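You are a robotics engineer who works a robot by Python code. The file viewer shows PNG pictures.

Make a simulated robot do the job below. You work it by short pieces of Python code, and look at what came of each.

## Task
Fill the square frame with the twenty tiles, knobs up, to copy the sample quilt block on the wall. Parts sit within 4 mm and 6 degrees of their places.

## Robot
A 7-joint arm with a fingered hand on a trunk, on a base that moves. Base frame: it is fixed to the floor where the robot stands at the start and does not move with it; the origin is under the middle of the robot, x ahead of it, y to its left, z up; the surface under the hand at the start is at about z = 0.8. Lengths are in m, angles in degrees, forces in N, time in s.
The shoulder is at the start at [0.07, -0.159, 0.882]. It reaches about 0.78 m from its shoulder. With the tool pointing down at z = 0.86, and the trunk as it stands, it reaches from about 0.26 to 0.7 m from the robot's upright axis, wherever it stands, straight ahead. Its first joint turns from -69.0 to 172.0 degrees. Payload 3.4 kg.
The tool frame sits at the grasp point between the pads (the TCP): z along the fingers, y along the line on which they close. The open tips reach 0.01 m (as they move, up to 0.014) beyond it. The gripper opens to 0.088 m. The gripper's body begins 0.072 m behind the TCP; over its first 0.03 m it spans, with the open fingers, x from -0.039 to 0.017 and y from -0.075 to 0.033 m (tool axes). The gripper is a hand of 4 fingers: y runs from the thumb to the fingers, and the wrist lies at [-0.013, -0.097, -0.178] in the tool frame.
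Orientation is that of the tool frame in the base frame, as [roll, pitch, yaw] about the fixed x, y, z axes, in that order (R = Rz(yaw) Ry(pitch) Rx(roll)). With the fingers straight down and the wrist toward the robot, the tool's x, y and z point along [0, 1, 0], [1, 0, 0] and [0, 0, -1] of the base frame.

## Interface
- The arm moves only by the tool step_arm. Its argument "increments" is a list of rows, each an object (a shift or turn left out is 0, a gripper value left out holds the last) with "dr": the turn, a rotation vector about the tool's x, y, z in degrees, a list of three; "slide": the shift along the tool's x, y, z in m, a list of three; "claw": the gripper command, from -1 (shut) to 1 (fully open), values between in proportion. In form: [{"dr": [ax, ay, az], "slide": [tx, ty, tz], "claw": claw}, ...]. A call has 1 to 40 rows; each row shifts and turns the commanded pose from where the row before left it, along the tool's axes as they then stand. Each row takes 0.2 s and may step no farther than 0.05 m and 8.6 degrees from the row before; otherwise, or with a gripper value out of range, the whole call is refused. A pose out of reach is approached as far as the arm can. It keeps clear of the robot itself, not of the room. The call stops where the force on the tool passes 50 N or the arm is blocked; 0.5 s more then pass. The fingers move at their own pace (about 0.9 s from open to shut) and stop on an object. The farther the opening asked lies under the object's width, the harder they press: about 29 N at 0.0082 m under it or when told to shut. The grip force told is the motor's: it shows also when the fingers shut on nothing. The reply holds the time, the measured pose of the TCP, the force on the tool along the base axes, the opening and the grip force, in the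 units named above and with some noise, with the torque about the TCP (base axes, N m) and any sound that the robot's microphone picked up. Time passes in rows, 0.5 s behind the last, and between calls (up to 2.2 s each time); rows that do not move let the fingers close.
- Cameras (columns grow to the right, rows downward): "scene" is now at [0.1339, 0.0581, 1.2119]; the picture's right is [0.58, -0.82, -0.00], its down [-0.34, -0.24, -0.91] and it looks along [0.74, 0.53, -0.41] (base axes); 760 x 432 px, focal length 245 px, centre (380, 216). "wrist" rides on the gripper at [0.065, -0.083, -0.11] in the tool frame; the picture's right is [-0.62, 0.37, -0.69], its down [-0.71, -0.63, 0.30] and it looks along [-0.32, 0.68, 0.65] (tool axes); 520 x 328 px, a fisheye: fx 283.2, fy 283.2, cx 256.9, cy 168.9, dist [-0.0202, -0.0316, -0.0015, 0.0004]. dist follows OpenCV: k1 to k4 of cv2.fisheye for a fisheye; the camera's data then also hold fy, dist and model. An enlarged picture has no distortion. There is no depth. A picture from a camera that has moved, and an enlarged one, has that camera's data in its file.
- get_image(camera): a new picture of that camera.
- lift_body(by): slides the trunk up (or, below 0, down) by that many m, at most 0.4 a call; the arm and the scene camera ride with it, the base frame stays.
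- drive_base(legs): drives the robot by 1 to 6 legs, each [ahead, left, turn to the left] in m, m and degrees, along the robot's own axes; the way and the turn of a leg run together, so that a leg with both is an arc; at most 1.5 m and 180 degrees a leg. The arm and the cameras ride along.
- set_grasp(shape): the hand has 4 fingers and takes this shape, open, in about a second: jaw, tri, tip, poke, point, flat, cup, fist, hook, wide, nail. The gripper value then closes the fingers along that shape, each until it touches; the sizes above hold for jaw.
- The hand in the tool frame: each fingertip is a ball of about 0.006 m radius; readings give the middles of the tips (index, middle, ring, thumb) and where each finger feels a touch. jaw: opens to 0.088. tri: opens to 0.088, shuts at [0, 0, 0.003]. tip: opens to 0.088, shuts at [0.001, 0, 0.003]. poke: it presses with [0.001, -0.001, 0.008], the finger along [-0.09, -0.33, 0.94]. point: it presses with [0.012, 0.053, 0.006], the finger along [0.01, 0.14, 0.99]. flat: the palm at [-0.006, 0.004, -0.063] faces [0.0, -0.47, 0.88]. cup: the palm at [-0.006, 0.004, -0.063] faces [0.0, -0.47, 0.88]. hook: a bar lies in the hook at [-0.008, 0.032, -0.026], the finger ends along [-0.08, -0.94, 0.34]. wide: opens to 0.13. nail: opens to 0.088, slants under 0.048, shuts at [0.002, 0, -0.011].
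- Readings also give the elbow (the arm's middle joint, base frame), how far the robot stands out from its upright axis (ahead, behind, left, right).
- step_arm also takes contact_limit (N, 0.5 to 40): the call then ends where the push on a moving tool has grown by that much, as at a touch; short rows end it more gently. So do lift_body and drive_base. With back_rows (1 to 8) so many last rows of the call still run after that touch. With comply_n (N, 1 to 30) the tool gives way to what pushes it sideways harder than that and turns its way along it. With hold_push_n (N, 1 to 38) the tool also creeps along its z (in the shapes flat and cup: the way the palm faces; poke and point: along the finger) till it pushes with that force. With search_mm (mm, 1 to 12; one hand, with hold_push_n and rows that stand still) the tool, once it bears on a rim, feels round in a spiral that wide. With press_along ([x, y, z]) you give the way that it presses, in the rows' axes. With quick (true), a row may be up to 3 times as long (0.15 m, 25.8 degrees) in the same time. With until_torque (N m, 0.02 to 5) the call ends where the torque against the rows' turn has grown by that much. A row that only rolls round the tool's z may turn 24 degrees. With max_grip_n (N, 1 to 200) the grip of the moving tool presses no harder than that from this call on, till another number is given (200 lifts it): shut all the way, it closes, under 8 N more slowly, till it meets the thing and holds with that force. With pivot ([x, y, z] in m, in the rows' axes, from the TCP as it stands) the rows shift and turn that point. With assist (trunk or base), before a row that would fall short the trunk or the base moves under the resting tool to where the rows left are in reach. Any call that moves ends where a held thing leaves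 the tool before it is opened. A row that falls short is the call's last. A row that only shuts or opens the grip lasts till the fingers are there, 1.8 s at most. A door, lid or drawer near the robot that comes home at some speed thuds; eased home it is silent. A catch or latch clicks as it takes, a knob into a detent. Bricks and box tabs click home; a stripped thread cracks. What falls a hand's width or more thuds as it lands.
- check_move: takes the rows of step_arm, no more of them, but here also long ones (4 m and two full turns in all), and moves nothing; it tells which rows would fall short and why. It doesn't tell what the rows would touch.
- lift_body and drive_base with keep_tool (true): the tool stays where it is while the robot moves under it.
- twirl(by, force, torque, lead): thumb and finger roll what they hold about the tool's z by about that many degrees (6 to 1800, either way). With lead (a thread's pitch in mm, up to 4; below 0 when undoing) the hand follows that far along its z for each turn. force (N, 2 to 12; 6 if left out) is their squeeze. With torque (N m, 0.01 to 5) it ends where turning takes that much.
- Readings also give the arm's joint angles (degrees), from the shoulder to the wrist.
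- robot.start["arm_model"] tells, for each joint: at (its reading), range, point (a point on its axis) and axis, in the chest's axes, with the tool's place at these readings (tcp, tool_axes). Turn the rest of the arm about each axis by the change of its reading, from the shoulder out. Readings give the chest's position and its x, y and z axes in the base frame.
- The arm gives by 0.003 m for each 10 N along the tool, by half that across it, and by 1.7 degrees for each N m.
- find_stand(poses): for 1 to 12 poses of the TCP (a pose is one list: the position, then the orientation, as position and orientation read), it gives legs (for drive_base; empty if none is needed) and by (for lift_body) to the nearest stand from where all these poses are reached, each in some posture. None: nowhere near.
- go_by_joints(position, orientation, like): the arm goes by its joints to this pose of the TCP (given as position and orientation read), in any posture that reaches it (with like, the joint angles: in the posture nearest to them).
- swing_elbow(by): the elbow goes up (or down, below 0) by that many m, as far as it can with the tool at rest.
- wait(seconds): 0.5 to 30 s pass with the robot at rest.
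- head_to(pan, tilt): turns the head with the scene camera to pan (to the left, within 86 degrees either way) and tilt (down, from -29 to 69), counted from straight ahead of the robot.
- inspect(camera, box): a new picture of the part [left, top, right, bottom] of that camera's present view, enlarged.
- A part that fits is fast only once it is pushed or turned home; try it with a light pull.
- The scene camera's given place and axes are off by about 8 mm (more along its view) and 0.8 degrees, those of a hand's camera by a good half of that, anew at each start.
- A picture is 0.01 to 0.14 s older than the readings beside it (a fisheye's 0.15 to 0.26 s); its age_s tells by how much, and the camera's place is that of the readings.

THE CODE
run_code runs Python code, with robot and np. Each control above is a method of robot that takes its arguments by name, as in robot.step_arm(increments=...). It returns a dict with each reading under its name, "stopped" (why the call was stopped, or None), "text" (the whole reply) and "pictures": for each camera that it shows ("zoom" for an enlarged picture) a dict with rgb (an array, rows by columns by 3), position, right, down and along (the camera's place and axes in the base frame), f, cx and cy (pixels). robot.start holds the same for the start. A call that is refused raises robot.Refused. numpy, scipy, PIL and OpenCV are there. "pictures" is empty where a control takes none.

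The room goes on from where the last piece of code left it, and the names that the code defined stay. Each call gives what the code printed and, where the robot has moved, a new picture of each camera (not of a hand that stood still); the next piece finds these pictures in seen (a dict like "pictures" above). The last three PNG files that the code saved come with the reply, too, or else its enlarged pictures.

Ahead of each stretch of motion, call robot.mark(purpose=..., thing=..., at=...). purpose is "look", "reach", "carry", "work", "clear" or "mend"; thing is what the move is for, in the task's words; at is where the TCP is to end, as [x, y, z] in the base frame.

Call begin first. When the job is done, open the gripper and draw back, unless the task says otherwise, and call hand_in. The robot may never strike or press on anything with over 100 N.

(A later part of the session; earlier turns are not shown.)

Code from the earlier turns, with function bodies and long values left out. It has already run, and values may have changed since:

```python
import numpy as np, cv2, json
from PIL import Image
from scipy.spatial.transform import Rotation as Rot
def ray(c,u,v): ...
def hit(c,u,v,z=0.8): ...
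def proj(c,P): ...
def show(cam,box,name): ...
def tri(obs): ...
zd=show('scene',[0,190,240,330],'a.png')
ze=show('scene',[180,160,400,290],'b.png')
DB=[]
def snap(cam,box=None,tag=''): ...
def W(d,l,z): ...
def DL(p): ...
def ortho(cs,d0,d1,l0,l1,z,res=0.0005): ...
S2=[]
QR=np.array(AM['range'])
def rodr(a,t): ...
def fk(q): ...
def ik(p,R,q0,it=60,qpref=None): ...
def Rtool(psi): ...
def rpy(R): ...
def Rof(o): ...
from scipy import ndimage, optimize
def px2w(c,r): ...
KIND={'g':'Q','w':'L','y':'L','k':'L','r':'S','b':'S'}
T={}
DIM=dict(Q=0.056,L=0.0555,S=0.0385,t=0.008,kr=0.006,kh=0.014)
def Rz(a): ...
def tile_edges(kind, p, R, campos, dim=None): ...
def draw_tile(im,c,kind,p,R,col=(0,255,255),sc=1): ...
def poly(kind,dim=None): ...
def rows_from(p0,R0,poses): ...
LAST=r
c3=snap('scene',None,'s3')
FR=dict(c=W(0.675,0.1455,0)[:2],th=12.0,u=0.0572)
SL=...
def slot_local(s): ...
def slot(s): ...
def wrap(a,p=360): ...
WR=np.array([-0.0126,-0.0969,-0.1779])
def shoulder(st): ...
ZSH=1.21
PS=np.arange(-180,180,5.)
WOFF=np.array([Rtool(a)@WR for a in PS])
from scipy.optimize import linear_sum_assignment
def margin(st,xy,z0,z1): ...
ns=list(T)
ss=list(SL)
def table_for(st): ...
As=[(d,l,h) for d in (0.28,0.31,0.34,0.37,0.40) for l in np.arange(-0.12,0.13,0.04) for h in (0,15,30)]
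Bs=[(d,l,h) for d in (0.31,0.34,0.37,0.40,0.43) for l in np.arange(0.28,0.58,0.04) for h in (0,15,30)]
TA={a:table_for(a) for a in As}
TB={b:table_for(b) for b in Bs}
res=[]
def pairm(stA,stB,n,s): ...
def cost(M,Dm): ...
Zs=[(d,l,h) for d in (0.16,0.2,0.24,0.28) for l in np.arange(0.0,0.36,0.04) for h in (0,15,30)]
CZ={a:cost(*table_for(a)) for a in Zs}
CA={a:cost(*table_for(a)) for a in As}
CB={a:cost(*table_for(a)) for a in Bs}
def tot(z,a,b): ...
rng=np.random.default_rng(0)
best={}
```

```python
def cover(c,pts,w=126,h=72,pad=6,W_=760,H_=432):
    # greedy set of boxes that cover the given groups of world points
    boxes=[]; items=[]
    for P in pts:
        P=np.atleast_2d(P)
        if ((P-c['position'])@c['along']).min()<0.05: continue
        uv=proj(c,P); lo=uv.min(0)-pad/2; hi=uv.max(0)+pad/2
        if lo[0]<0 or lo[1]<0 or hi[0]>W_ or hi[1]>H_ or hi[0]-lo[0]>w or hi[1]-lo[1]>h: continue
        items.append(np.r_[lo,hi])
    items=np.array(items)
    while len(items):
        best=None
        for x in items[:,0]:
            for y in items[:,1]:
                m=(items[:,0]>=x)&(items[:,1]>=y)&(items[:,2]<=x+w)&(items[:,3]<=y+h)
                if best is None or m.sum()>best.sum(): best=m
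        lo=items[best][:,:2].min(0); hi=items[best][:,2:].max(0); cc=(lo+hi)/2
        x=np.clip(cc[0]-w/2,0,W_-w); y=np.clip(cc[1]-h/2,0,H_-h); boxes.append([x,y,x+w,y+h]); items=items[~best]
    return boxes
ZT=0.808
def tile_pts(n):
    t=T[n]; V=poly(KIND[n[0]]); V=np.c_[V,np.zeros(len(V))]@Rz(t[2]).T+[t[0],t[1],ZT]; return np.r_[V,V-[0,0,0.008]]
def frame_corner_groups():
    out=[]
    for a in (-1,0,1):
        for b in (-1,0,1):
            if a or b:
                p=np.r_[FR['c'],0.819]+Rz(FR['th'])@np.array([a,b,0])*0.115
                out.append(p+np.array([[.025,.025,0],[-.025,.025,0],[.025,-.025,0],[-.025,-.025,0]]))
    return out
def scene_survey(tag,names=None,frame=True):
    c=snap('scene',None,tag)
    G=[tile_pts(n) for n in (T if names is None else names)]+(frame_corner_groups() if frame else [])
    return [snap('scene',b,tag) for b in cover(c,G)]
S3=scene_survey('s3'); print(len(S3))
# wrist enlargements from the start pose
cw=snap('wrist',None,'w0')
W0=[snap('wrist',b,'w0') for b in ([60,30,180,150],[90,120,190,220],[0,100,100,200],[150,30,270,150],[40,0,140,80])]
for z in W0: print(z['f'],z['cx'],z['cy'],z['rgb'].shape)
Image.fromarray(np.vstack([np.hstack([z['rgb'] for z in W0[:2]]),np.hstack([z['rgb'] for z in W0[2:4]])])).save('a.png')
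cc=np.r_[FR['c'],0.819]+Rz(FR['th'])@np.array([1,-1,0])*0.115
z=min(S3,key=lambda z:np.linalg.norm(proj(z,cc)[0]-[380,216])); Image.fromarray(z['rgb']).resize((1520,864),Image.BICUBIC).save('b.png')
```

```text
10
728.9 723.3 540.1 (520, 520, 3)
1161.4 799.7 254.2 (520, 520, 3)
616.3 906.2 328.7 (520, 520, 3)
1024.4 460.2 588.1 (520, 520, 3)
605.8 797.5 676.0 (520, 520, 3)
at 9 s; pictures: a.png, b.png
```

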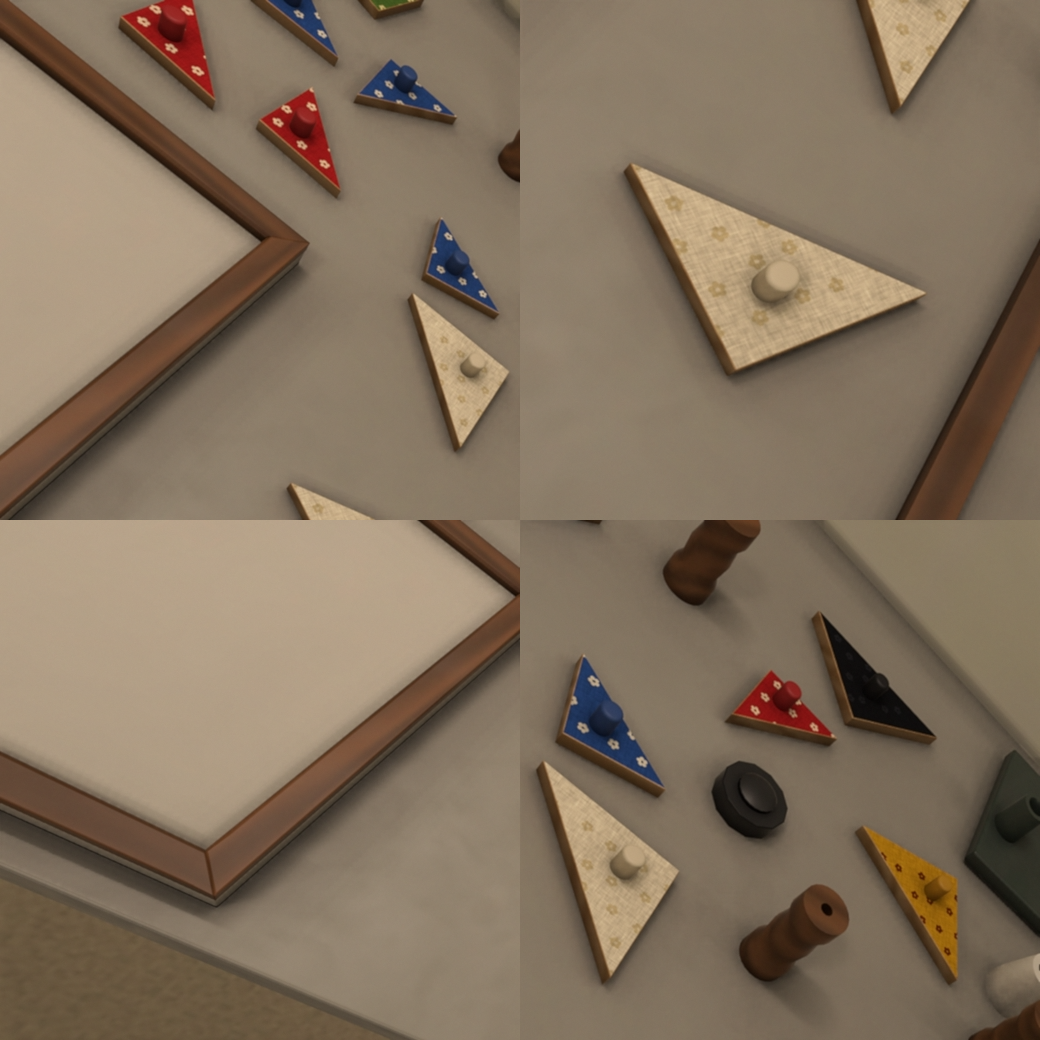

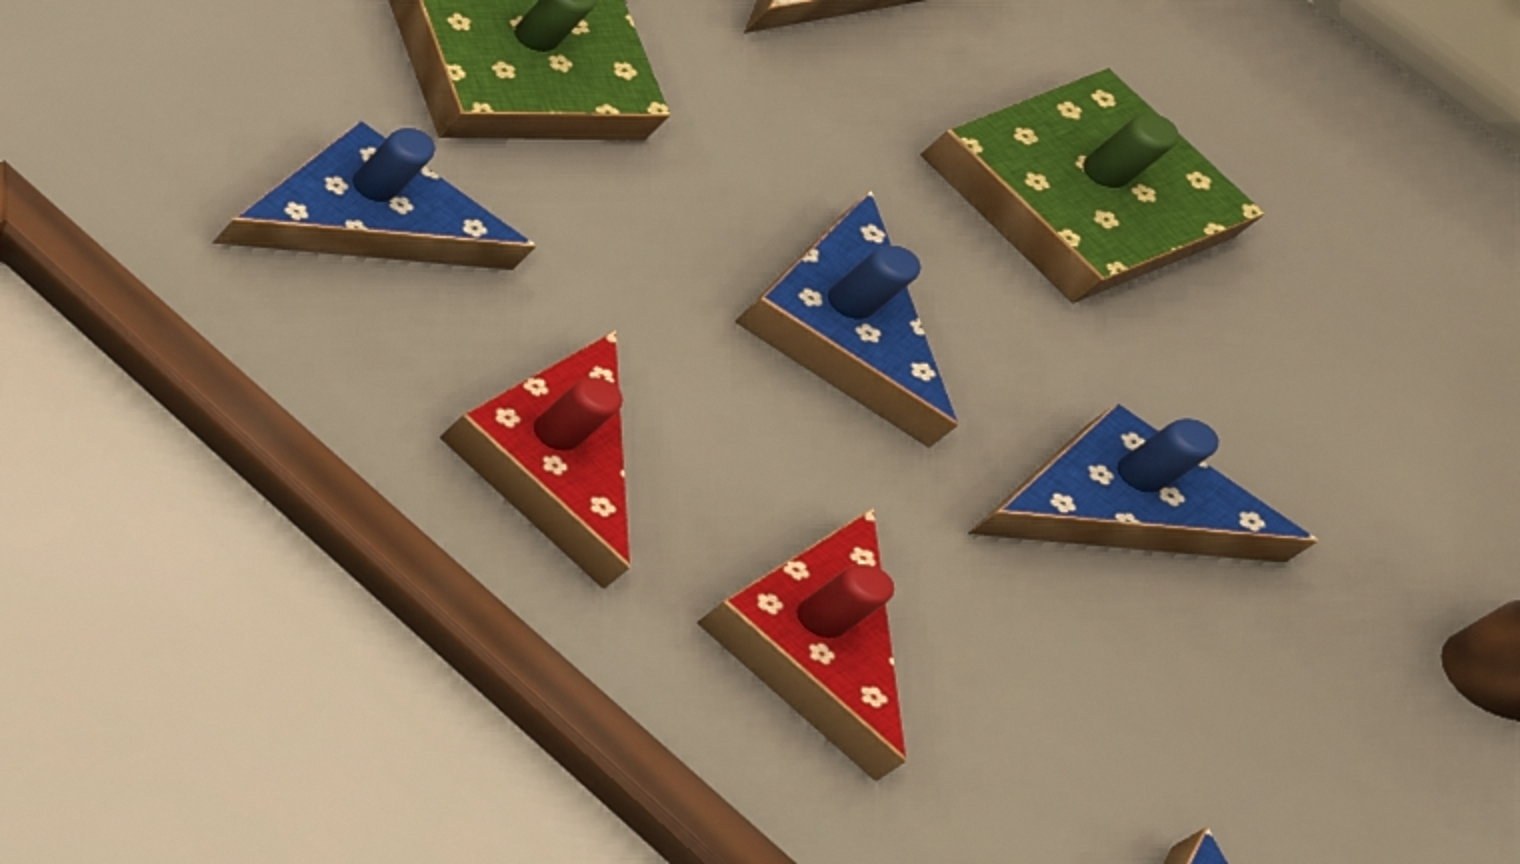

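```python
src=r'''
import scipy.sparse as sp
def Rcam(c):
    R=np.array([c['right'],c['down'],c['along']],float).T; u,_,v=np.linalg.svd(R); return u@v
PAR={}   # name -> np.array
PRI={}   # name -> (mean, sigma)
def setpar(n,v,sig=None):
    PAR[n]=np.array(v,float).ravel().copy()
    if sig is not None: PRI[n]=(PAR[n].copy(),np.ones(len(PAR[n]))*np.array(sig,float))
TAGP={}
def tagpose(tag):
    zs=[z for z in DB if z['tag']==tag]
    if tag not in TAGP or TAGP[tag][3]!=len(zs):
        p=np.mean([z['position'] for z in zs],0); u,_,v=np.linalg.svd(np.mean([Rcam(z) for z in zs],0)); TAGP[tag]=(p,u@v,zs[0]['cam'],len(zs))
    if 'e:'+tag not in PAR: setpar('e:'+tag,np.zeros(6),[.0004]*3+[np.radians(.08)]*3)
    return TAGP[tag][:3]
def rv(v):
    t=np.linalg.norm(v); return np.eye(3) if t<1e-12 else rodr(v/t,t)
def campose(tag,eps=True):
    p,R,cam=tagpose(tag); d=PAR['cam:'+cam]; e=PAR['e:'+tag]*(1 if eps else 0)
    return p+R@d[:3]+e[:3], rv(e[3:])@R@rv(d[3:])
def cc_(z,eps=True):
    p,R=campose(z['tag'],eps); c=dict(z); c.update(position=p,right=R[:,0],down=R[:,1],along=R[:,2]); return c
def dims():
    d=PAR['dim']; return dict(Q=d[0],L=d[1],S=d[2],t=d[3],kr=d[4],kh=d[5])
def objpose(o):
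    v=PAR['o:'+o]
    if len(v)==3: 
        z=(PAR['ztab'][0] if o.endswith('@0') else PAR['frame'][6])+PAR['dim'][3]
        return np.array([v[0],v[1],z]),Rz(v[2])
    return np.array([v[0],v[1],v[3]]),rv(np.radians([v[4],v[5],0]))@Rz(v[2])
def edges_of(o):
    # name -> (A,B,radius)
    E={}
    if o=='frame':
        x,y,th,a,b,zt,zf,rr,zb=PAR['frame']; R=Rz(th); c=np.array([x,y,0])
        for k in range(4):
            Rk=R@Rz(90*k)
            def ln(r,z,h): return c+Rk@np.array([r,-h,z]),c+Rk@np.array([r,h,z])
            E['it%d'%k]=ln(a+rr,zt-rr,a-0.004)+(rr,); E['ib%d'%k]=ln(a,zf,a-0.004)+(0,)
            E['ot%d'%k]=ln(b-rr,zt-rr,b-0.006)+(rr,); E['ob%d'%k]=ln(b,zb,b-0.006)+(0,)
        return E
    p,R=objpose(o); D=dims(); P=poly(KIND[o[0]],D); V=np.c_[P,np.zeros(len(P))]@R.T+p; up=R[:,2]; n=len(V)
    for i in range(n):
        E['t%d'%i]=(V[i],V[(i+1)%n],0); E['b%d'%i]=(V[i]-up*D['t'],V[(i+1)%n]-up*D['t'],0)
    E['kl']=(p+up*0.001,p+up*(D['kh']-0.002),D['kr']); E['kr']=(p+up*(D['kh']-0.002),p+up*0.001,D['kr'])
    return E
def visible(o,cp):
    # list of (edge name, A, B, side): the silhouette line as seen from cp; side = sign of the radius
    E=edges_of(o); out=[]
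    for k,(A,B,r) in E.items():
        M=(A+B)/2; v=cp-M; v/=np.linalg.norm(v); t=(B-A)/np.linalg.norm(B-A); n=np.cross(A-cp,B-cp); n/=np.linalg.norm(n); s=0
        if o=='frame':
            out_=np.cross(t,[0,0,1.]); f=out_@v
            if k[:2]=='it':
                if f<0.03: continue
                s=-np.sign(n@out_)
            if k[:2]=='ib' and f>-0.08: continue
            if k[:2]=='ot':
                if f>-0.03: continue
                s=np.sign(n@out_)
            if k[:2]=='ob': continue
        elif k[0]=='k':
            s=1
            if np.linalg.norm(np.cross(t,v))<0.4: continue
        else:
            up=objpose(o)[1][:,2]; f=np.cross(t,up)@v
            if k[0]=='b' and f<0.2: continue
            if k[0]=='t' and -0.02<f<0.2: continue
        out.append((k,A+s*r*n,B+s*r*n,s))
    return out
def imgf(z,s):
    key='f%.1f'%s
    if key not in z: z[key]=cv2.GaussianBlur(z['rgb'].astype(np.float32),(0,0),s)
    return z[key]
def samp(im,uv):
    sh=uv.shape[:-1]; m=(uv.reshape(-1,1,2)-0.5).astype(np.float32); out=[]
    for i in range(0,len(m),30000): out.append(cv2.remap(im,m[i:i+30000,:,0],m[i:i+30000,:,1],cv2.INTER_LINEAR,borderMode=cv2.BORDER_REPLICATE))
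    return np.concatenate(out).reshape(sh+(-1,))
def segs(c,o,seglen=0.012):
    h,w=c['rgb'].shape[:2]; out=[]
    for k,A,B,s in visible(o,c['position']):
        L=np.linalg.norm(B-A); n=max(1,int(L/(seglen*(1.6 if o=='frame' else 1)))); m=0.0 if k[0]=='k' else min(0.003/L,0.2)
        ts=np.linspace(m,1-m,n+1)
        for a,b in zip(ts[:-1],ts[1:]):
            P=A+np.linspace(a,b,14)[:,None]*(B-A)
            if ((P-c['position'])@c['along']).min()<0.02: continue
            uv=proj(c,P)
            if uv.min()<6 or uv[:,0].max()>w-6 or uv[:,1].max()>h-6: continue
            t=uv[-1]-uv[0]
            if np.linalg.norm(t)<4: continue
            t/=np.linalg.norm(t); out.append((k,s,uv,np.array([-t[1],t[0]]),P.mean(0)))
    return out
def coarse(c,o,R=14,step=1.0,sig=1.2):
    S=[s for s in segs(c,o) if s[0][0]!='k']
    if len(S)<5: return None
    im=imgf(c,sig); g=np.arange(-R,R+.01,step); X,Y=np.meshgrid(g,g); tot=np.zeros(X.shape); offs=np.arange(-1.5*R-2,1.5*R+2.01,0.5)
    for k,s,uv,n,_ in S:
        pr=samp(im,uv[None]+offs[:,None,None]*n).mean(1); gr=np.linalg.norm(np.gradient(pr,0.5,axis=0),axis=1)
        tot+=np.interp(X*n[0]+Y*n[1],offs,np.sqrt(gr))
    tot-=0.02*len(S)*(X**2+Y**2)/R**2
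    i=np.unravel_index(tot.argmax(),tot.shape); return np.array([X[i],Y[i]])
def iscol(col,rgb):
    r,g,b=rgb; m=max(r,g,b,1)
    return dict(r=r>1.9*g and r>40,b=b>1.15*r and b>25,g=g>1.03*r and g>1.3*b,y=r>2.0*b and r>80 and g>0.55*r,w=r>135 and r>1.12*b,k=m<45)[col]
def measure(z,o,R=3.0,shift=None,minG=3.0,knob=True):
    c=cc_(z); im=imgf(z,0.8); c['f0.8']=im; out=[]; offs=np.arange(-R-1,R+1.01,0.25)
    cen=None if o=='frame' else proj(c,objpose(o)[0])[0]
    for k,s,uv,n,P in segs(c,o):
        if k[0]=='k' and not knob: continue
        uv0=uv
        if shift is not None: uv=uv+shift
        pr=np.median(samp(im,uv[None]+offs[:,None,None]*n),1) if False else samp(im,uv[None]+offs[:,None,None]*n).mean(1)
        gr=np.linalg.norm(np.gradient(pr,0.25,axis=0),axis=1); i=(gr*np.exp(-0.5*(offs/(1.3*R))**2))[3:-3].argmax()+3
        while 1<i<len(gr)-2 and max(gr[i-1],gr[i+1])>gr[i]: i+=1 if gr[i+1]>gr[i-1] else -1
        if i<=2 or i>=len(gr)-3 or gr[i]<minG: continue
        d=0.5*(gr[i-1]-gr[i+1])/(gr[i-1]-2*gr[i]+gr[i+1]-1e-9); off=offs[i]+0.25*d
        dist=np.linalg.norm(P-c['position']); pxm=np.linalg.norm(proj(c,P+c['right']*1e-3)[0]-proj(c,P)[0])
        if k[0]=='t':
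            sg=np.sign((cen-uv0.mean(0))@n); ins=np.median(samp(im,uv+n*(off+sg*max(3,1.3*pxm))),0)
            if not iscol(o[0],ins): continue
        if k[0] in 'bio':
            a_=np.median(samp(im,uv+n*(off+3)),0); b_=np.median(samp(im,uv+n*(off-3)),0)
            if not any(x[0]>1.55*x[2] and x[0]>1.1*x[1] for x in (a_,b_)): continue
        q=uv.mean(0)+n*off; cz=dict(z); cz.update(right=[1,0,0],down=[0,1,0],along=[0,0,1])
        out.append(dict(z=z['id'],tag=z['tag'],o=o,e=k,s=s,uv=q,ray=ray(cz,*q),sig=np.hypot(0.45/pxm*1e-3,0.00012)*(1.5 if k[0]=='k' else 1)))
    return out
def resid(M,idx=None):
    # M packed
    cp=np.array([np.r_[campose(t)[0],campose(t)[1].ravel()] for t in M['tags']])
    E={o:edges_of(o) for o in M['objs']}; L=np.array([np.r_[E[o][e][0],E[o][e][1],E[o][e][2]] for o,e in M['edges']])
    return rescore(M,cp,L)
def rescore(M,cp,L):
    C=cp[M['ti']]; l=L[M['ei']]; d=np.einsum('nij,nj->ni',C[:,3:].reshape(-1,3,3),M['ray']); A=l[:,:3]-C[:,:3]; t=l[:,3:6]-l[:,:3]
    n=np.cross(d,t); n/=np.linalg.norm(n,axis=1)[:,None]
    return -(A*n).sum(1)-M['s']*l[:,6]
def pack(ms):
    tags=sorted({m['tag'] for m in ms}); edges=sorted({(m['o'],m['e']) for m in ms}); ti={t:i for i,t in enumerate(tags)}; ei={t:i for i,t in enumerate(edges)}
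    return dict(tags=tags,edges=edges,objs=sorted({m['o'] for m in ms}),ti=np.array([ti[m['tag']] for m in ms]),ei=np.array([ei[(m['o'],m['e'])] for m in ms]),
        ray=np.array([m['ray'] for m in ms]),s=np.array([m['s'] for m in ms]),sig=np.array([m['sig'] for m in ms]))
def solve(ms,free,it=8,scale=(8,4,2,1.5)):
    M=pack(ms)
    for t in M['tags']: tagpose(t)
    free=[f for f in free if f in PAR]; off=np.cumsum([0]+[len(PAR[f]) for f in free]); N=off[-1]
    def CP(t): p,R=campose(t); return np.r_[p,R.ravel()]
    oi={o:[i for i,(oo,e) in enumerate(M['edges']) if oo==o] for o in M['objs']}
    def fillL(L,objs):
        for o in objs:
            E=edges_of(o)
            for i in oi[o]: e=E[M['edges'][i][1]]; L[i]=np.r_[e[0],e[1],e[2]]
        return L
    for k in range(it):
        cp=np.array([CP(t) for t in M['tags']]); L=fillL(np.zeros((len(M['edges']),7)),M['objs']); r0=rescore(M,cp,L)
        J=np.zeros((len(r0),N)); pm=np.zeros(N); pw=np.zeros(N)
        for f,a in zip(free,off):
            if f in PRI: pm[a:a+len(PAR[f])]=PAR[f]-PRI[f][0]; pw[a:a+len(PAR[f])]=1/PRI[f][1]**2
            for j in range(len(PAR[f])):
                h=1e-6; PAR[f][j]+=h; cp2,L2=cp,L
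                if f[:2]=='e:':
                    if f[2:] in M['tags']: cp2=cp.copy(); cp2[M['tags'].index(f[2:])]=CP(f[2:])
                elif f[:4]=='cam:': cp2=np.array([CP(t) for t in M['tags']])
                elif f[:2]=='o:':
                    if f[2:] in oi: L2=fillL(L.copy(),[f[2:]])
                else: L2=fillL(L.copy(),M['objs'])
                J[:,a+j]=(rescore(M,cp2,L2)-r0)/h; PAR[f][j]-=h
        s=scale[min(k*len(scale)//it,len(scale)-1)]; w=1/M['sig']**2/(1+(r0/M['sig']/s)**2)
        H=J.T@(J*w[:,None])+np.diag(pw+1e-6); dx=-np.linalg.solve(H,J.T@(w*r0)+pw*pm)
        for f,a in zip(free,off): PAR[f]+=dx[a:a+len(PAR[f])]
    r=resid(M); sd=np.sqrt(np.diag(np.linalg.inv(H)))
    return r,{f:sd[a:a+len(PAR[f])] for f,a in zip(free,off)}
def overlay(z,objs,ms=(),sc=1):
    c=cc_(z); im=cv2.resize(z['rgb'],None,fx=sc,fy=sc,interpolation=cv2.INTER_CUBIC)
    for o in objs:
        for k,A,B,s in visible(o,c['position']):
            P=np.linspace(A,B,30); P=P[((P-c['position'])@c['along'])>0.02]
            if len(P)>1: cv2.polylines(im,[np.round(np.clip(proj(c,P)*sc-0.5,-5e3,5e3)*16).astype(np.int32)],False,(0,255,255),1,cv2.LINE_AA,4)
    for m in ms:
        if m['z']==z['id']: cv2.circle(im,tuple(np.round((m['uv']*sc-0.5)*16).astype(int)),32,(255,0,255),-1,cv2.LINE_AA,4)
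    return im
'''
exec(src); open('vis.py','w').write(src)
setpar('cam:scene',np.zeros(6),[.008,.008,.012]+[np.radians(.8)]*3); setpar('cam:wrist',np.zeros(6),[.004,.004,.006]+[np.radians(.5)]*3)
setpar('dim',[0.056,0.0555,0.0385,0.008,0.006,0.014],[.003,.003,.003,.002,.002,1e-5]); setpar('ztab',[0.80],0.02)
setpar('frame',[FR['c'][0],FR['c'][1],12,0.1145,0.131,0.819,0.811,0.0015,0.811],[.05,.05,5,.005,.005,.02,.02,.001,.001])
for n,t in T.items(): setpar('o:'+n+'@0',t,[.05,.05,20])
for tag in ('s2','s3','w0'):
    zs=[z for z in DB if z['tag']==tag]; print(tag,np.std([z['position'] for z in zs],0),np.degrees(np.std([z['along'] for z in zs],0)))
MS=[]
for z in S2:
    for n in T:
        sh=coarse(cc_(z),n+'@0',R=6)
        if sh is not None: MS+=measure(z,n+'@0',shift=sh)
    MS+=measure(z,'frame',R=6)
r,sd=solve(MS,['dim','frame']+['o:%s@0'%n for n in T]); print(len(r),np.median(abs(r))*1000,PAR['dim'],PAR['frame'])
objs=['frame']+[n+'@0' for n in T]
Image.fromarray(overlay(S2[2],objs,MS,2)).save('a.png'); Image.fromarray(overlay(S2[3],objs,MS,2)).save('b.png')
z=S3[0]; Image.fromarray(overlay(z,objs,MS,1)).save('c.png')
```

```text
s2 [0. 0. 0.] [0. 0. 0.]
s3 [0.0000000e+00 0.0000000e+00 4.4408921e-16] [1.59027734e-15 0.00000000e+00 1.90833281e-14]
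w0 [5.55111512e-17 0.00000000e+00 2.22044605e-16] [6.36110936e-15 0.00000000e+00 0.00000000e+00]
734 0.08913083118849974 [0.05610901 0.05596266 0.03907346 0.00849324 0.00591891 0.014     ] [6.27251060e-01 2.83228106e-01 1.21049764e+01 1.14867713e-01
 1.31086894e-01 8.23346306e-01 8.15046640e-01 1.49658017e-03
 8.11000000e-01]
at 9 s; pictures: a.png, b.png, c.png
```

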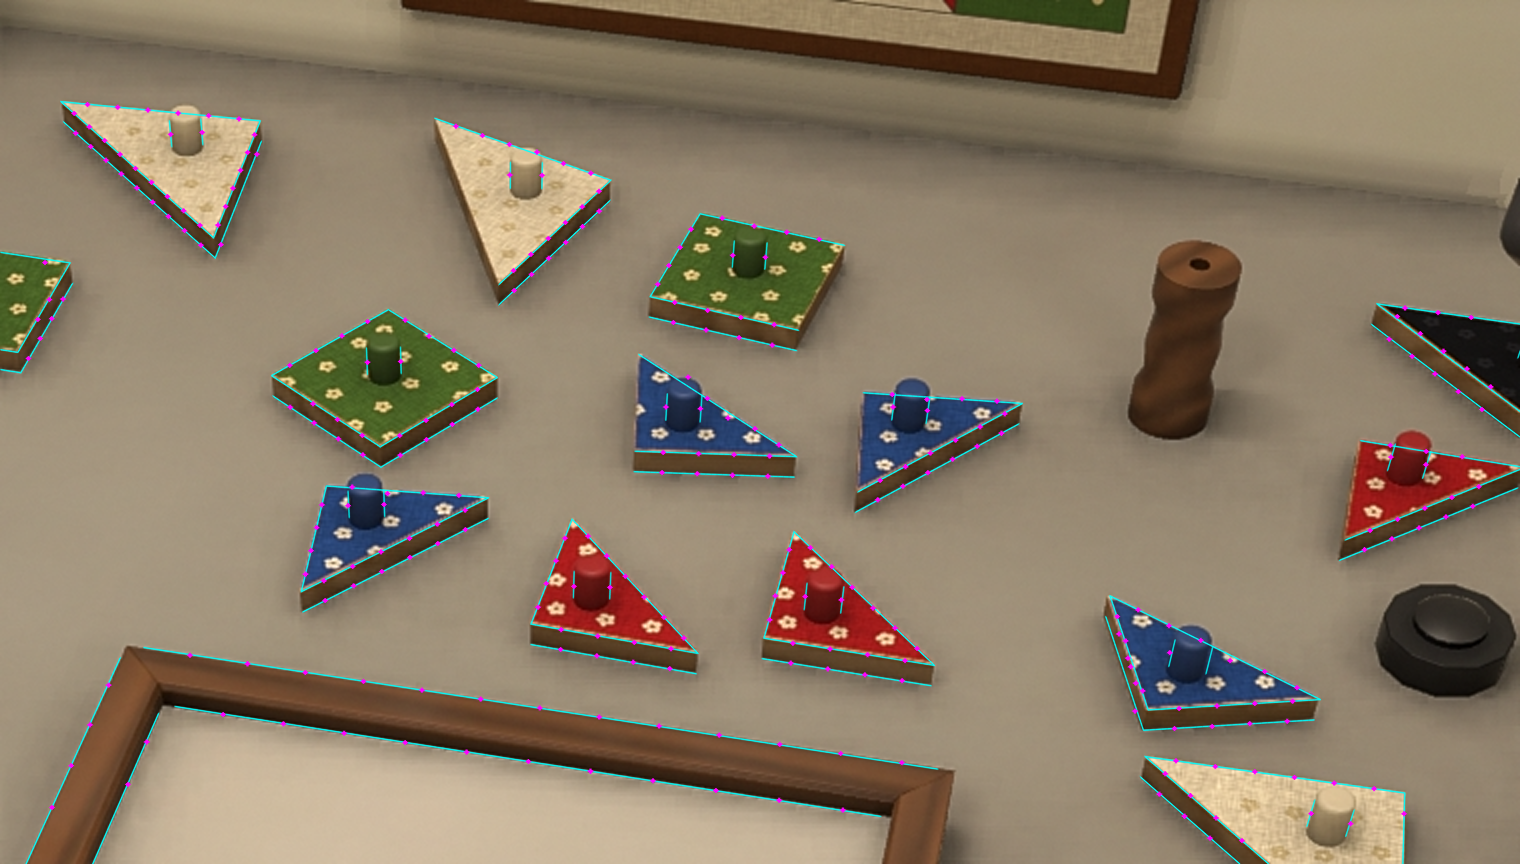

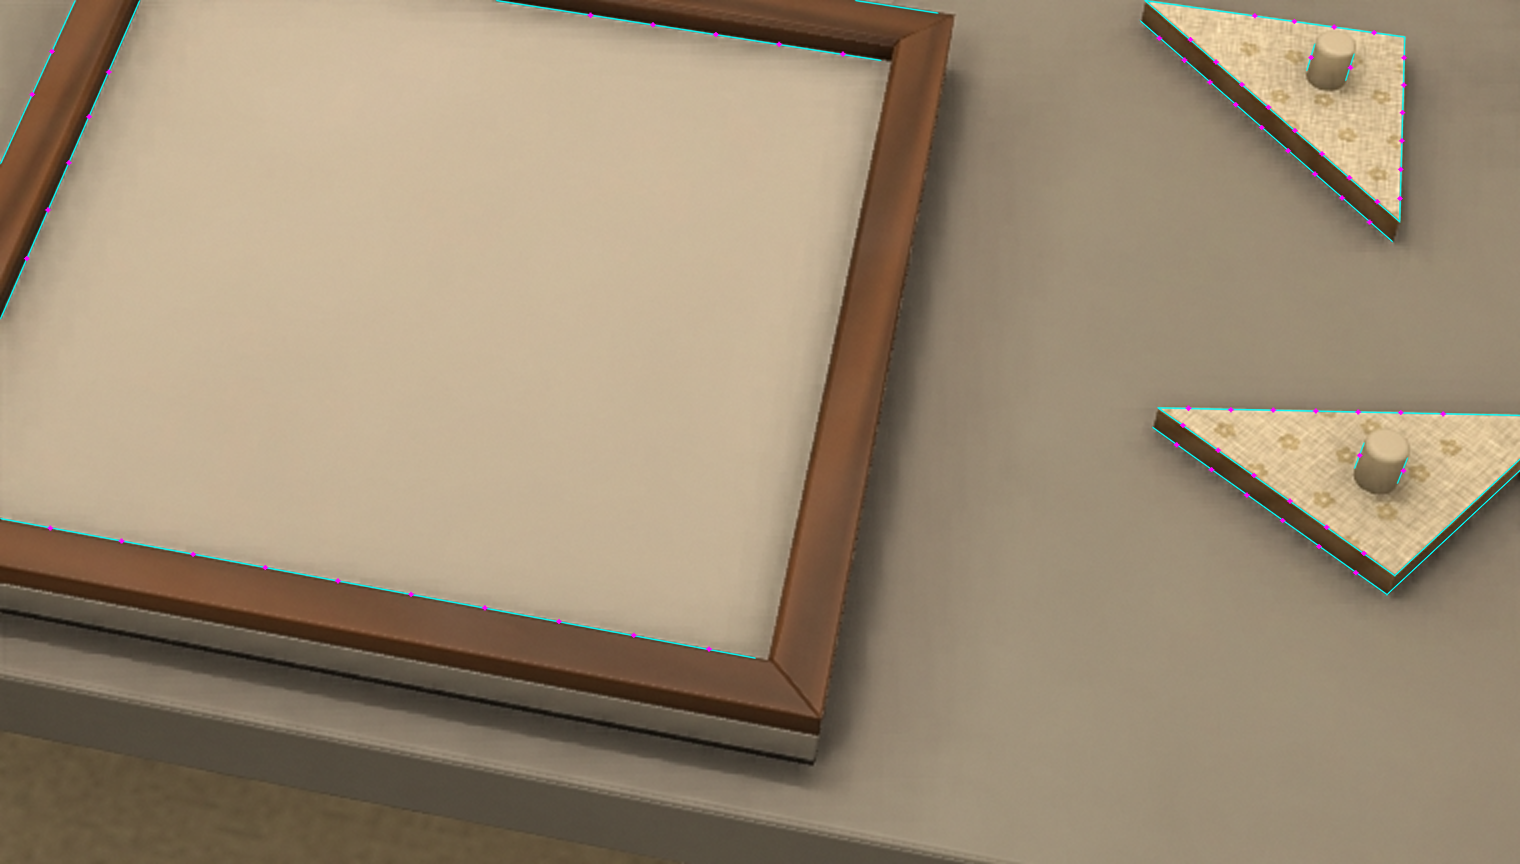

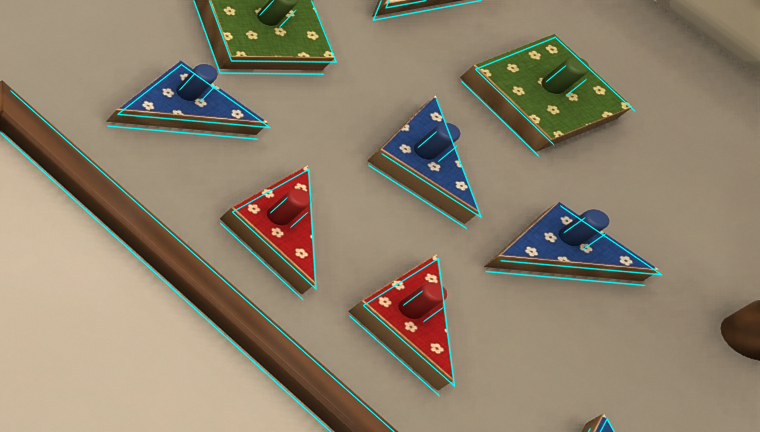

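```python
def adddb(z,cam,tag):
    z=dict(z); z['cam']=cam; z['tag']=tag; DB.append(z); z['id']=len(DB)-1; return z
S1=[adddb(zd,'scene','s1'),adddb(ze,'scene','s1')]
def gather(zs,objs,Rc=None,R=3):
    ms=[]
    for z in zs:
        for o in objs:
            sh=None
            if Rc:
                sh=coarse(cc_(z),o,R=Rc)
                if sh is None: continue
            ms+=measure(z,o,shift=sh,R=R)
    return ms
def allfree(ms): return ['dim','frame','ztab','cam:scene','cam:wrist']+['o:'+o for o in {m['o'] for m in ms} if o!='frame']+['e:'+t for t in {m['tag'] for m in ms}]
def report(ms,r,sd):
    print('n',len(r),'med mm',(np.median(abs(r))*1000).round(3))
    for k in ('cam:scene','cam:wrist'):
        if k in sd: print(k,(PAR[k][:3]*1000).round(2),np.degrees(PAR[k][3:]).round(2),'+-',(sd[k][:3]*1000).round(2),np.degrees(sd[k][3:]).round(2))
    for k in ('dim','ztab','frame'):
        if k in sd: print(k,(PAR[k]*1000).round(2),'+-',(sd[k]*1000).round(2))
    for t in sorted({m['tag'] for m in ms}):
        i=[j for j,m in enumerate(ms) if m['tag']==t]; e=PAR['e:'+t]
        print('  ',t,len(i),(np.median(abs(r[i]))*1000).round(2),(e[:3]*1000).round(2),np.degrees(e[3:]).round(2))
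MS=gather(S2,objs)+gather(S3+S1,objs,Rc=12)+gather(W0,objs,Rc=20)
r,sd=solve(MS,allfree(MS),scale=(30,10,4,2)); report(MS,r,sd)
MS=gather(S2+S3+S1+W0,objs)
r,sd=solve(MS,allfree(MS)); report(MS,r,sd)
Image.fromarray(np.vstack([np.hstack([overlay(z,objs,MS) for z in W0[:2]]),np.hstack([overlay(z,objs,MS) for z in W0[2:4]])])).save('a.png')
```

```text
n 2527 med mm 0.083
cam:scene [-0.69  0.23  2.72] [0.08 0.26 0.68] +- [1.04 1.78 2.13] [0.05 0.11 0.12]
cam:wrist [-2.29  0.07  2.44] [ 0.13 -0.25  0.24] +- [1.35 1.62 2.46] [0.13 0.1  0.13]
dim [55.63 55.37 38.73  8.51  5.86 14.  ] +- [0.14 0.13 0.1  0.03 0.04 0.01]
ztab [803.33] +- [2.72]
frame [6.277400e+02 2.794000e+02 1.131313e+04 1.139900e+02 1.303400e+02
 8.252800e+02 8.168800e+02 2.190000e+00 8.110000e+02] +- [  1.51   2.04 156.33   0.26   0.31   2.7    2.7    0.74   1.  ]
   s1 552 0.12 [-0.1   0.09  0.39] [ 0.01 -0.02  0.  ]
   s2 742 0.08 [ 0.06  0.09 -0.27] [-0.02  0.03 -0.01]
   s3 745 0.06 [ 0.04 -0.18 -0.1 ] [ 0.02 -0.01  0.01]
   w0 488 0.11 [-0.    0.01 -0.02] [0.01 0.   0.  ]
n 2570 med mm 0.082
cam:scene [-0.8  0.1  2.5] [0.08 0.26 0.68] +- [1.04 1.78 2.12] [0.05 0.11 0.12]
cam:wrist [-2.19 -0.19  2.26] [ 0.13 -0.24  0.24] +- [1.35 1.62 2.45] [0.13 0.1  0.13]
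dim [55.65 55.41 38.74  8.51  5.86 14.  ] +- [0.14 0.13 0.1  0.03 0.04 0.01]
ztab [803.42] +- [2.71]
frame [6.279500e+02 2.796700e+02 1.131024e+04 1.139600e+02 1.304600e+02
 8.255300e+02 8.169400e+02 2.770000e+00 8.110000e+02] +- [  1.51   2.04 156.33   0.26   0.31   2.68   2.7    0.62   1.  ]
   s1 550 0.11 [-0.1   0.07  0.32] [ 0.01 -0.02  0.  ]
   s2 756 0.07 [ 0.07  0.09 -0.22] [-0.02  0.03 -0.01]
   s3 767 0.06 [ 0.03 -0.17 -0.09] [ 0.02 -0.01  0.01]
   w0 497 0.11 [-0.    0.01 -0.02] [0.01 0.   0.  ]
at 9 s; pictures: a.png
```

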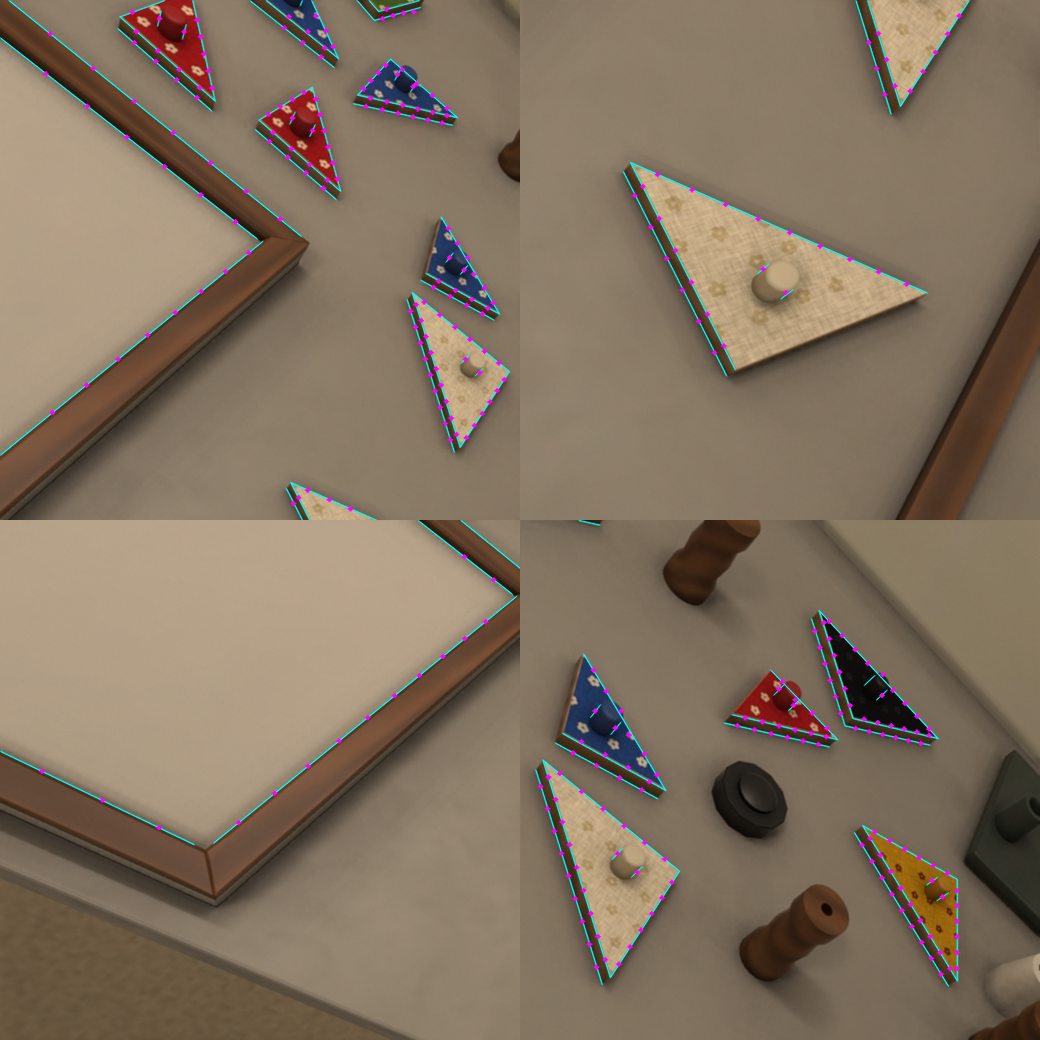

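```python
def sync():
    global ZT
    f=PAR['frame']; FR['c']=f[:2].copy(); FR['th']=f[2]; FR['u']=f[3]/2; DIM.update(dims()); ZT=PAR['ztab'][0]+DIM['t']
    for n in T: T[n]=PAR['o:'+n+'@0'].copy()
sync()
LOG=[]
def did(r,quiet=False):
    global LAST
    LAST=r; LOG.append({k:v for k,v in r.items() if k not in('pictures',)})
    if not quiet: print('t',r['t'],'p',r['position'],'o',r['orientation'],'F',r['force'],'w',r['width'],'gf',r['gripper_force'],'q',r['joint angles'],'elb',r['elbow'],'stop',r['stopped'])
    ex={k:v for k,v in r.items() if k not in ('pictures','text','stopped','t','position','orientation','force','moment','width','gripper_force','shape','fingertips','joint angles','elbow','trunk travel left (down, up)','robot x, y, heading','stands out','chest position','chest axes','head pan, tilt')}
    if ex: print('   ',ex)
    return r
def leg_to(st):
    x,y,h=LAST['robot x, y, heading']; tp=W(st[0],st[1],0)[:2]; th=wrap(12+st[2]-h); dl=Rz(-h)[:2,:2]@(tp-[x,y]); a=np.radians(th)
    V=np.eye(2) if abs(a)<1e-4 else np.array([[np.sin(a),-(1-np.cos(a))],[1-np.cos(a),np.sin(a)]])/a
    v=np.linalg.solve(V,dl); return [float(v[0]),float(v[1]),float(th)]
STZ=(0.19,0.29,30)
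robot.mark(purpose='reach',thing='the near red tile',at=[float(T['r4'][0]),float(T['r4'][1]),0.82])
did(robot.lift_body(by=0.06))
did(robot.head_to(pan=-22,tilt=55))
leg=leg_to(STZ); print(leg)
r=did(robot.drive_base(legs=[leg])); print(r['text']); print(DL(np.array(r['robot x, y, heading'])))
```

```text
t 10.4 p [0.5486, -0.0306, 1.1746] o [-179.9, 0.1, 90.1] F [0.4, -1.0, -1.2] w 0.0878 gf 0.0 q [160.8, -8.2, 14.0, 96.7, -15.3, -27.8, 28.1] elb [0.1848, -0.1144, 1.4615] stop None
t 12.4 p [0.5482, -0.0301, 1.1731] o [-179.9, 0.0, 90.1] F [-0.2, -0.1, 1.1] w 0.0878 gf 0.1 q [160.9, -8.2, 14.0, 96.7, -15.2, -27.9, 28.1] elb [0.1848, -0.1144, 1.4615] stop None
[0.23919702499446674, 0.2663630453089423, 42.19999999999999]
t 15.2 p [0.546, 0.6813, 1.1745] o [-179.9, 0.0, 132.6] F [-0.2, -0.2, 0.1] w 0.0878 gf 0.0 q [160.8, -8.2, 14.0, 96.7, -15.2, -27.9, 28.1] elb [0.3352, 0.3749, 1.4597] stop None
t: 15.2
position: [0.546, 0.6813, 1.1745]
orientation: [-179.9, 0.0, 132.6]
force: [-0.2, -0.2, 0.1]
moment: [-0.05, 0.02, -0.02]
width: 0.0878
gripper_force: 0.0
shape: jaw
fingertips: [[0.0048, 0.0492, 0.0021], [-0.0087, 0.0496, 0.0029], [-0.0232, 0.0488, 0.0001], [0.001, -0.0502, 0.0007]]
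joint angles: [160.8, -8.2, 14.0, 96.7, -15.2, -27.9, 28.1]
elbow: [0.3352, 0.3749, 1.4597]
trunk travel left (down, up): [-0.832, 0.008]
robot x, y, heading: [0.1237, 0.3327, 42.6]
stands out: [0.613, 0.24, 0.256, 0.248]
chest position: [0.1225, 0.3306, 1.2095]
chest axes: [[0.7361, 0.6769, -0.001], [-0.6769, 0.7361, 0.0001], [0.0008, 0.0006, 1.0]]
head pan, tilt: [-22.1, 55.0]
[0.19016908 0.29971103]
at 15 s; pictures: scene, wrist
```

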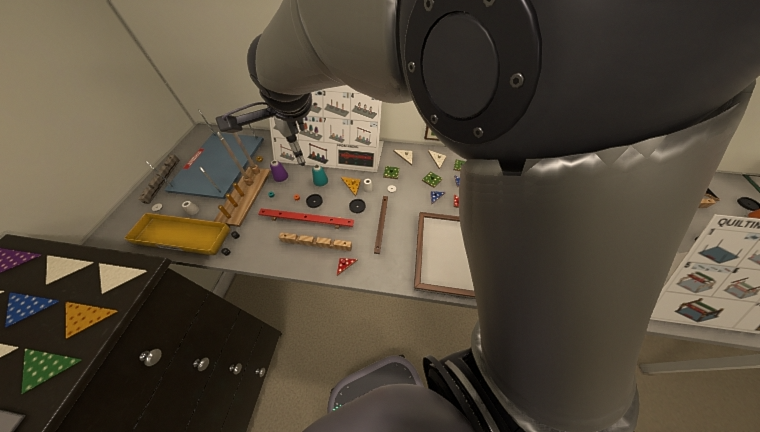

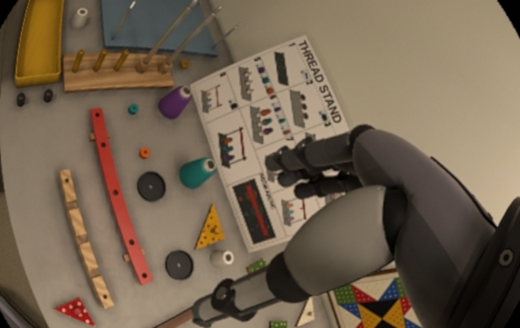

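```python
S4=[snap('scene',b,'s4') for b in ([325,225,451,297],[335,140,461,212],[350,170,476,242])]
zk=snap('scene',[660,165,760,222],'s4'); Image.fromarray(zk['rgb']).save('a.png')
W1=[snap('wrist',b,'w1') for b in ([35,265,115,328],[170,190,280,290])]
new=gather(S4+W1,objs,Rc=20)
Image.fromarray(np.hstack([overlay(z,objs,new) for z in W1])).save('b.png')
Image.fromarray(np.vstack([overlay(z,objs,new) for z in S4[:2]])).save('c.png')
r,sd=solve(MS+new,allfree(MS+new),scale=(30,10,4,2)); report(MS+new,r,sd)
```

```text
n 2909 med mm 0.085
cam:scene [-0.79 -0.12  2.32] [0.07 0.41 0.83] +- [0.69 1.2  1.48] [0.04 0.06 0.06]
cam:wrist [-1.24  0.14  3.16] [-0.07 -0.17  0.31] +- [1.   1.03 1.57] [0.08 0.08 0.08]
dim [55.73 55.54 38.81  8.53  5.88 14.  ] +- [0.09 0.09 0.07 0.03 0.03 0.01]
ztab [802.65] +- [1.96]
frame [6.299700e+02 2.784800e+02 1.112811e+04 1.141500e+02 1.307500e+02
 8.249400e+02 8.163800e+02 2.810000e+00 8.110000e+02] +- [ 0.94  0.95 67.62  0.14  0.2   1.94  1.95  0.56  1.  ]
   s1 550 0.12 [-0.03 -0.05  0.16] [-0.05 -0.01  0.01]
   s2 756 0.08 [ 0.12  0.14 -0.13] [0.01 0.01 0.01]
   s3 767 0.07 [ 0.06 -0.01 -0.03] [0.06 0.04 0.  ]
   s4 292 0.08 [-0.24 -0.04  0.02] [-0.06  0.05 -0.06]
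   w0 497 0.11 [0.09 0.09 0.07] [ 0.07 -0.07  0.02]
   w1 47 0.1 [-0.   -0.12 -0.09] [-0.09  0.01 -0.02]
at 15 s; pictures: a.png, b.png, c.png
```

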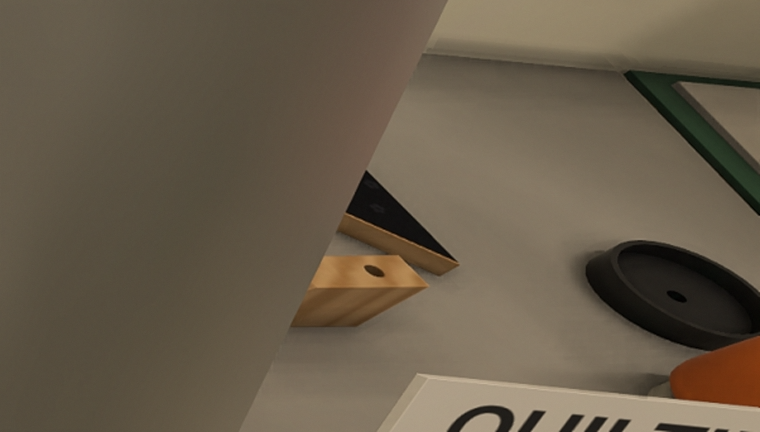

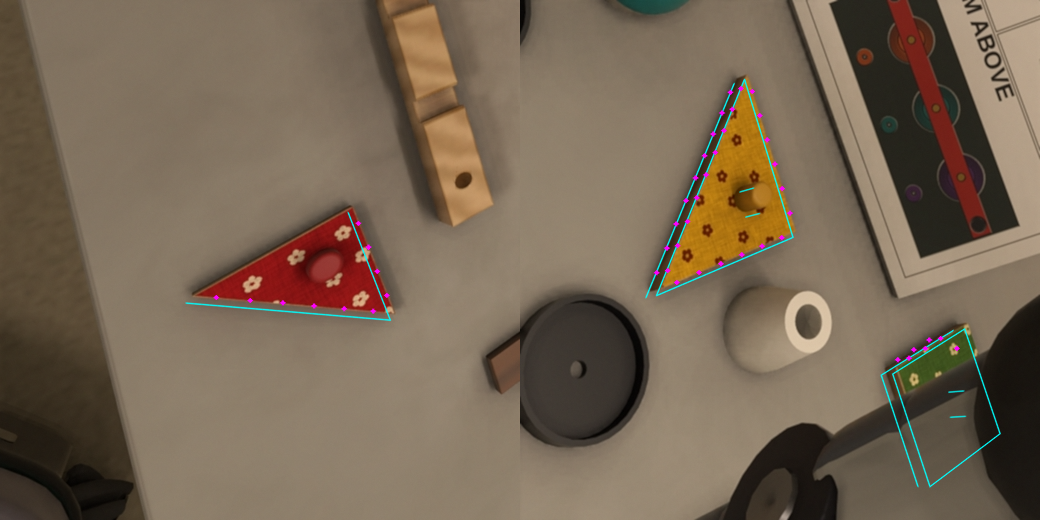

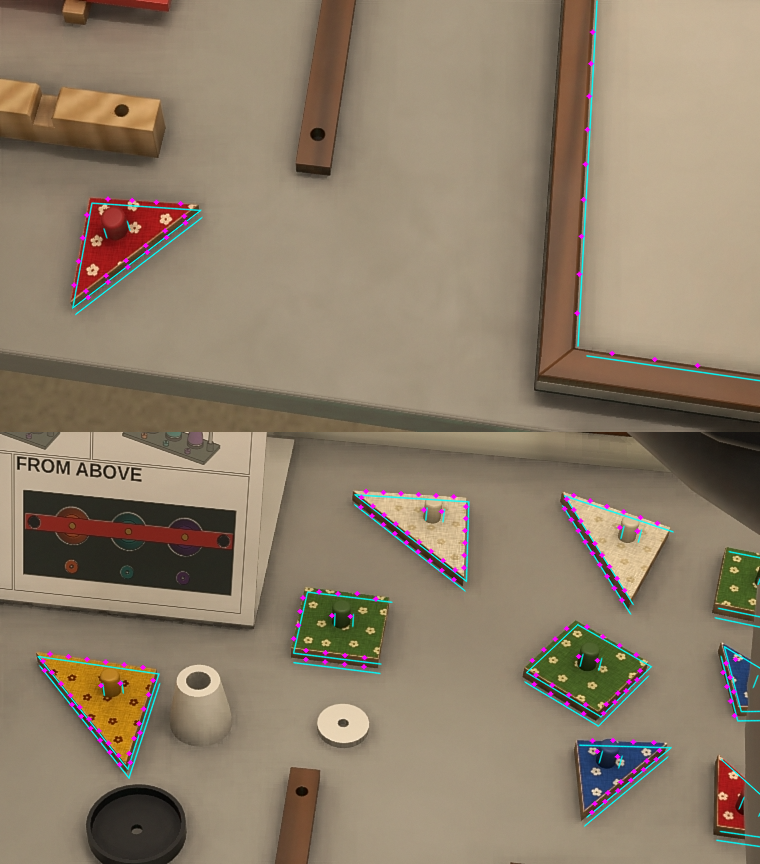

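```python
MS=gather(S2+S3+S1+W0+S4+W1,objs); r,sd=solve(MS,allfree(MS)); sync()
def chest(r=None):
    r=r or LAST; A=np.array(r['chest axes']).T; u,_,v=np.linalg.svd(A); return np.array(r['chest position']),u@v
def swivel(q):
    pts=fk(q)[2]; S,E,Wp=pts[1],pts[3],pts[5]; a=(Wp-S)/np.linalg.norm(Wp-S); up=np.array([0,0,1.])-a[2]*a; up/=np.linalg.norm(up); rt=np.cross(a,up); e=E-S
    return np.degrees(np.arctan2(e@rt,e@up))
def ik_sw(p,R,sw,q0,ch=None):
    cp,cR=ch or chest(); pl=cR.T@(np.array(p)-cp); Rl=cR.T@R
    def f(q):
        pp,RR,_,_=fk(q); return np.r_[(pp-pl)*1000,np.degrees(Rot.from_matrix(RR@Rl.T).as_rotvec())*5,0.1*wrap(swivel(q)-sw)]
    s=optimize.least_squares(f,np.clip(q0,QR[:,0]+1,QR[:,1]-1),bounds=(QR[:,0],QR[:,1]),max_nfev=60)
    return s.x,np.linalg.norm(s.fun[:6])
print(np.round(T['r4'],3),DL(T['r4']))
for s in ('rB','rR','rT','rL'):
    print(s,np.round(pairm((0.19,0.30,30.6),(0.19,0.30,30.6),'r4',s),3))
for psi in (60,90,120,150):
    for sw in (45,70):
        q,e=ik_sw([*T['r4'][:2],0.83],Rtool(psi),sw,[90,40,0,100,0,-30,0]); print('pick',psi,sw,q.round(0),round(e,2))
for psi in (-30,0,30,60):
    for sw in (45,70):
        q,e=ik_sw([*slot('rB')[:2],0.85],Rtool(psi),sw,[90,40,0,100,0,-30,0]); print('place',psi,sw,q.round(0),round(e,2))
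```

```text
[ 0.483  0.597 60.407] [0.59643997 0.48345857]
rB [ 4.4000e-02  1.5500e+02 -9.4257e+01]
rR [ 6.400e-02  7.000e+01 -4.257e+00]
rT [4.6000e-02 1.5000e+01 8.5743e+01]
rL [3.00000e-02 1.40000e+02 1.75743e+02]
pick 60 45 [103.  24.  31. 114.  17.  42. -59.] 0.0
pick 60 70 [ 86.  40.  53. 114.  22.  49. -87.] 0.0
pick 90 45 [103.  31.  31. 109.   5.  17. -79.] 0.0
pick 90 70 [  85.   46.   56.  109.   40.   25. -132.] 0.0
pick 120 45 [101.  31.  33.  98.  -9. -11. -90.] 0.0
pick 120 70 [ 84.  44.  60.  98. -71. -24. -43.] 0.0
pick 150 45 [  97.   26.   37.   84.  -14.  -37. -108.] 0.0
pick 150 70 [ 82.  37.  63.  84. -48. -46. -87.] 0.0
place -30 45 [165.  74. -42. 136.  24.  71. -31.] 0.0
place -30 70 [170.  76. -46. 136.  23.  71. -33.] 0.12
place 0 45 [170.  67. -57. 136.  -3.  52. -37.] 0.07
place 0 70 [170.  67. -57. 136.  -3.  52. -37.] 0.18
place 30 45 [170.  63. -64. 131. -38.  35. -31.] 0.09
place 30 70 [170.  63. -64. 131. -38.  35. -31.] 0.17
place 60 45 [170.  62. -65. 121. -92.  24.  -4.] 0.08
place 60 70 [170.  62. -65. 121. -92.  24.  -4.] 0.15
at 15 s; pictures: none, as the robot has not moved
```

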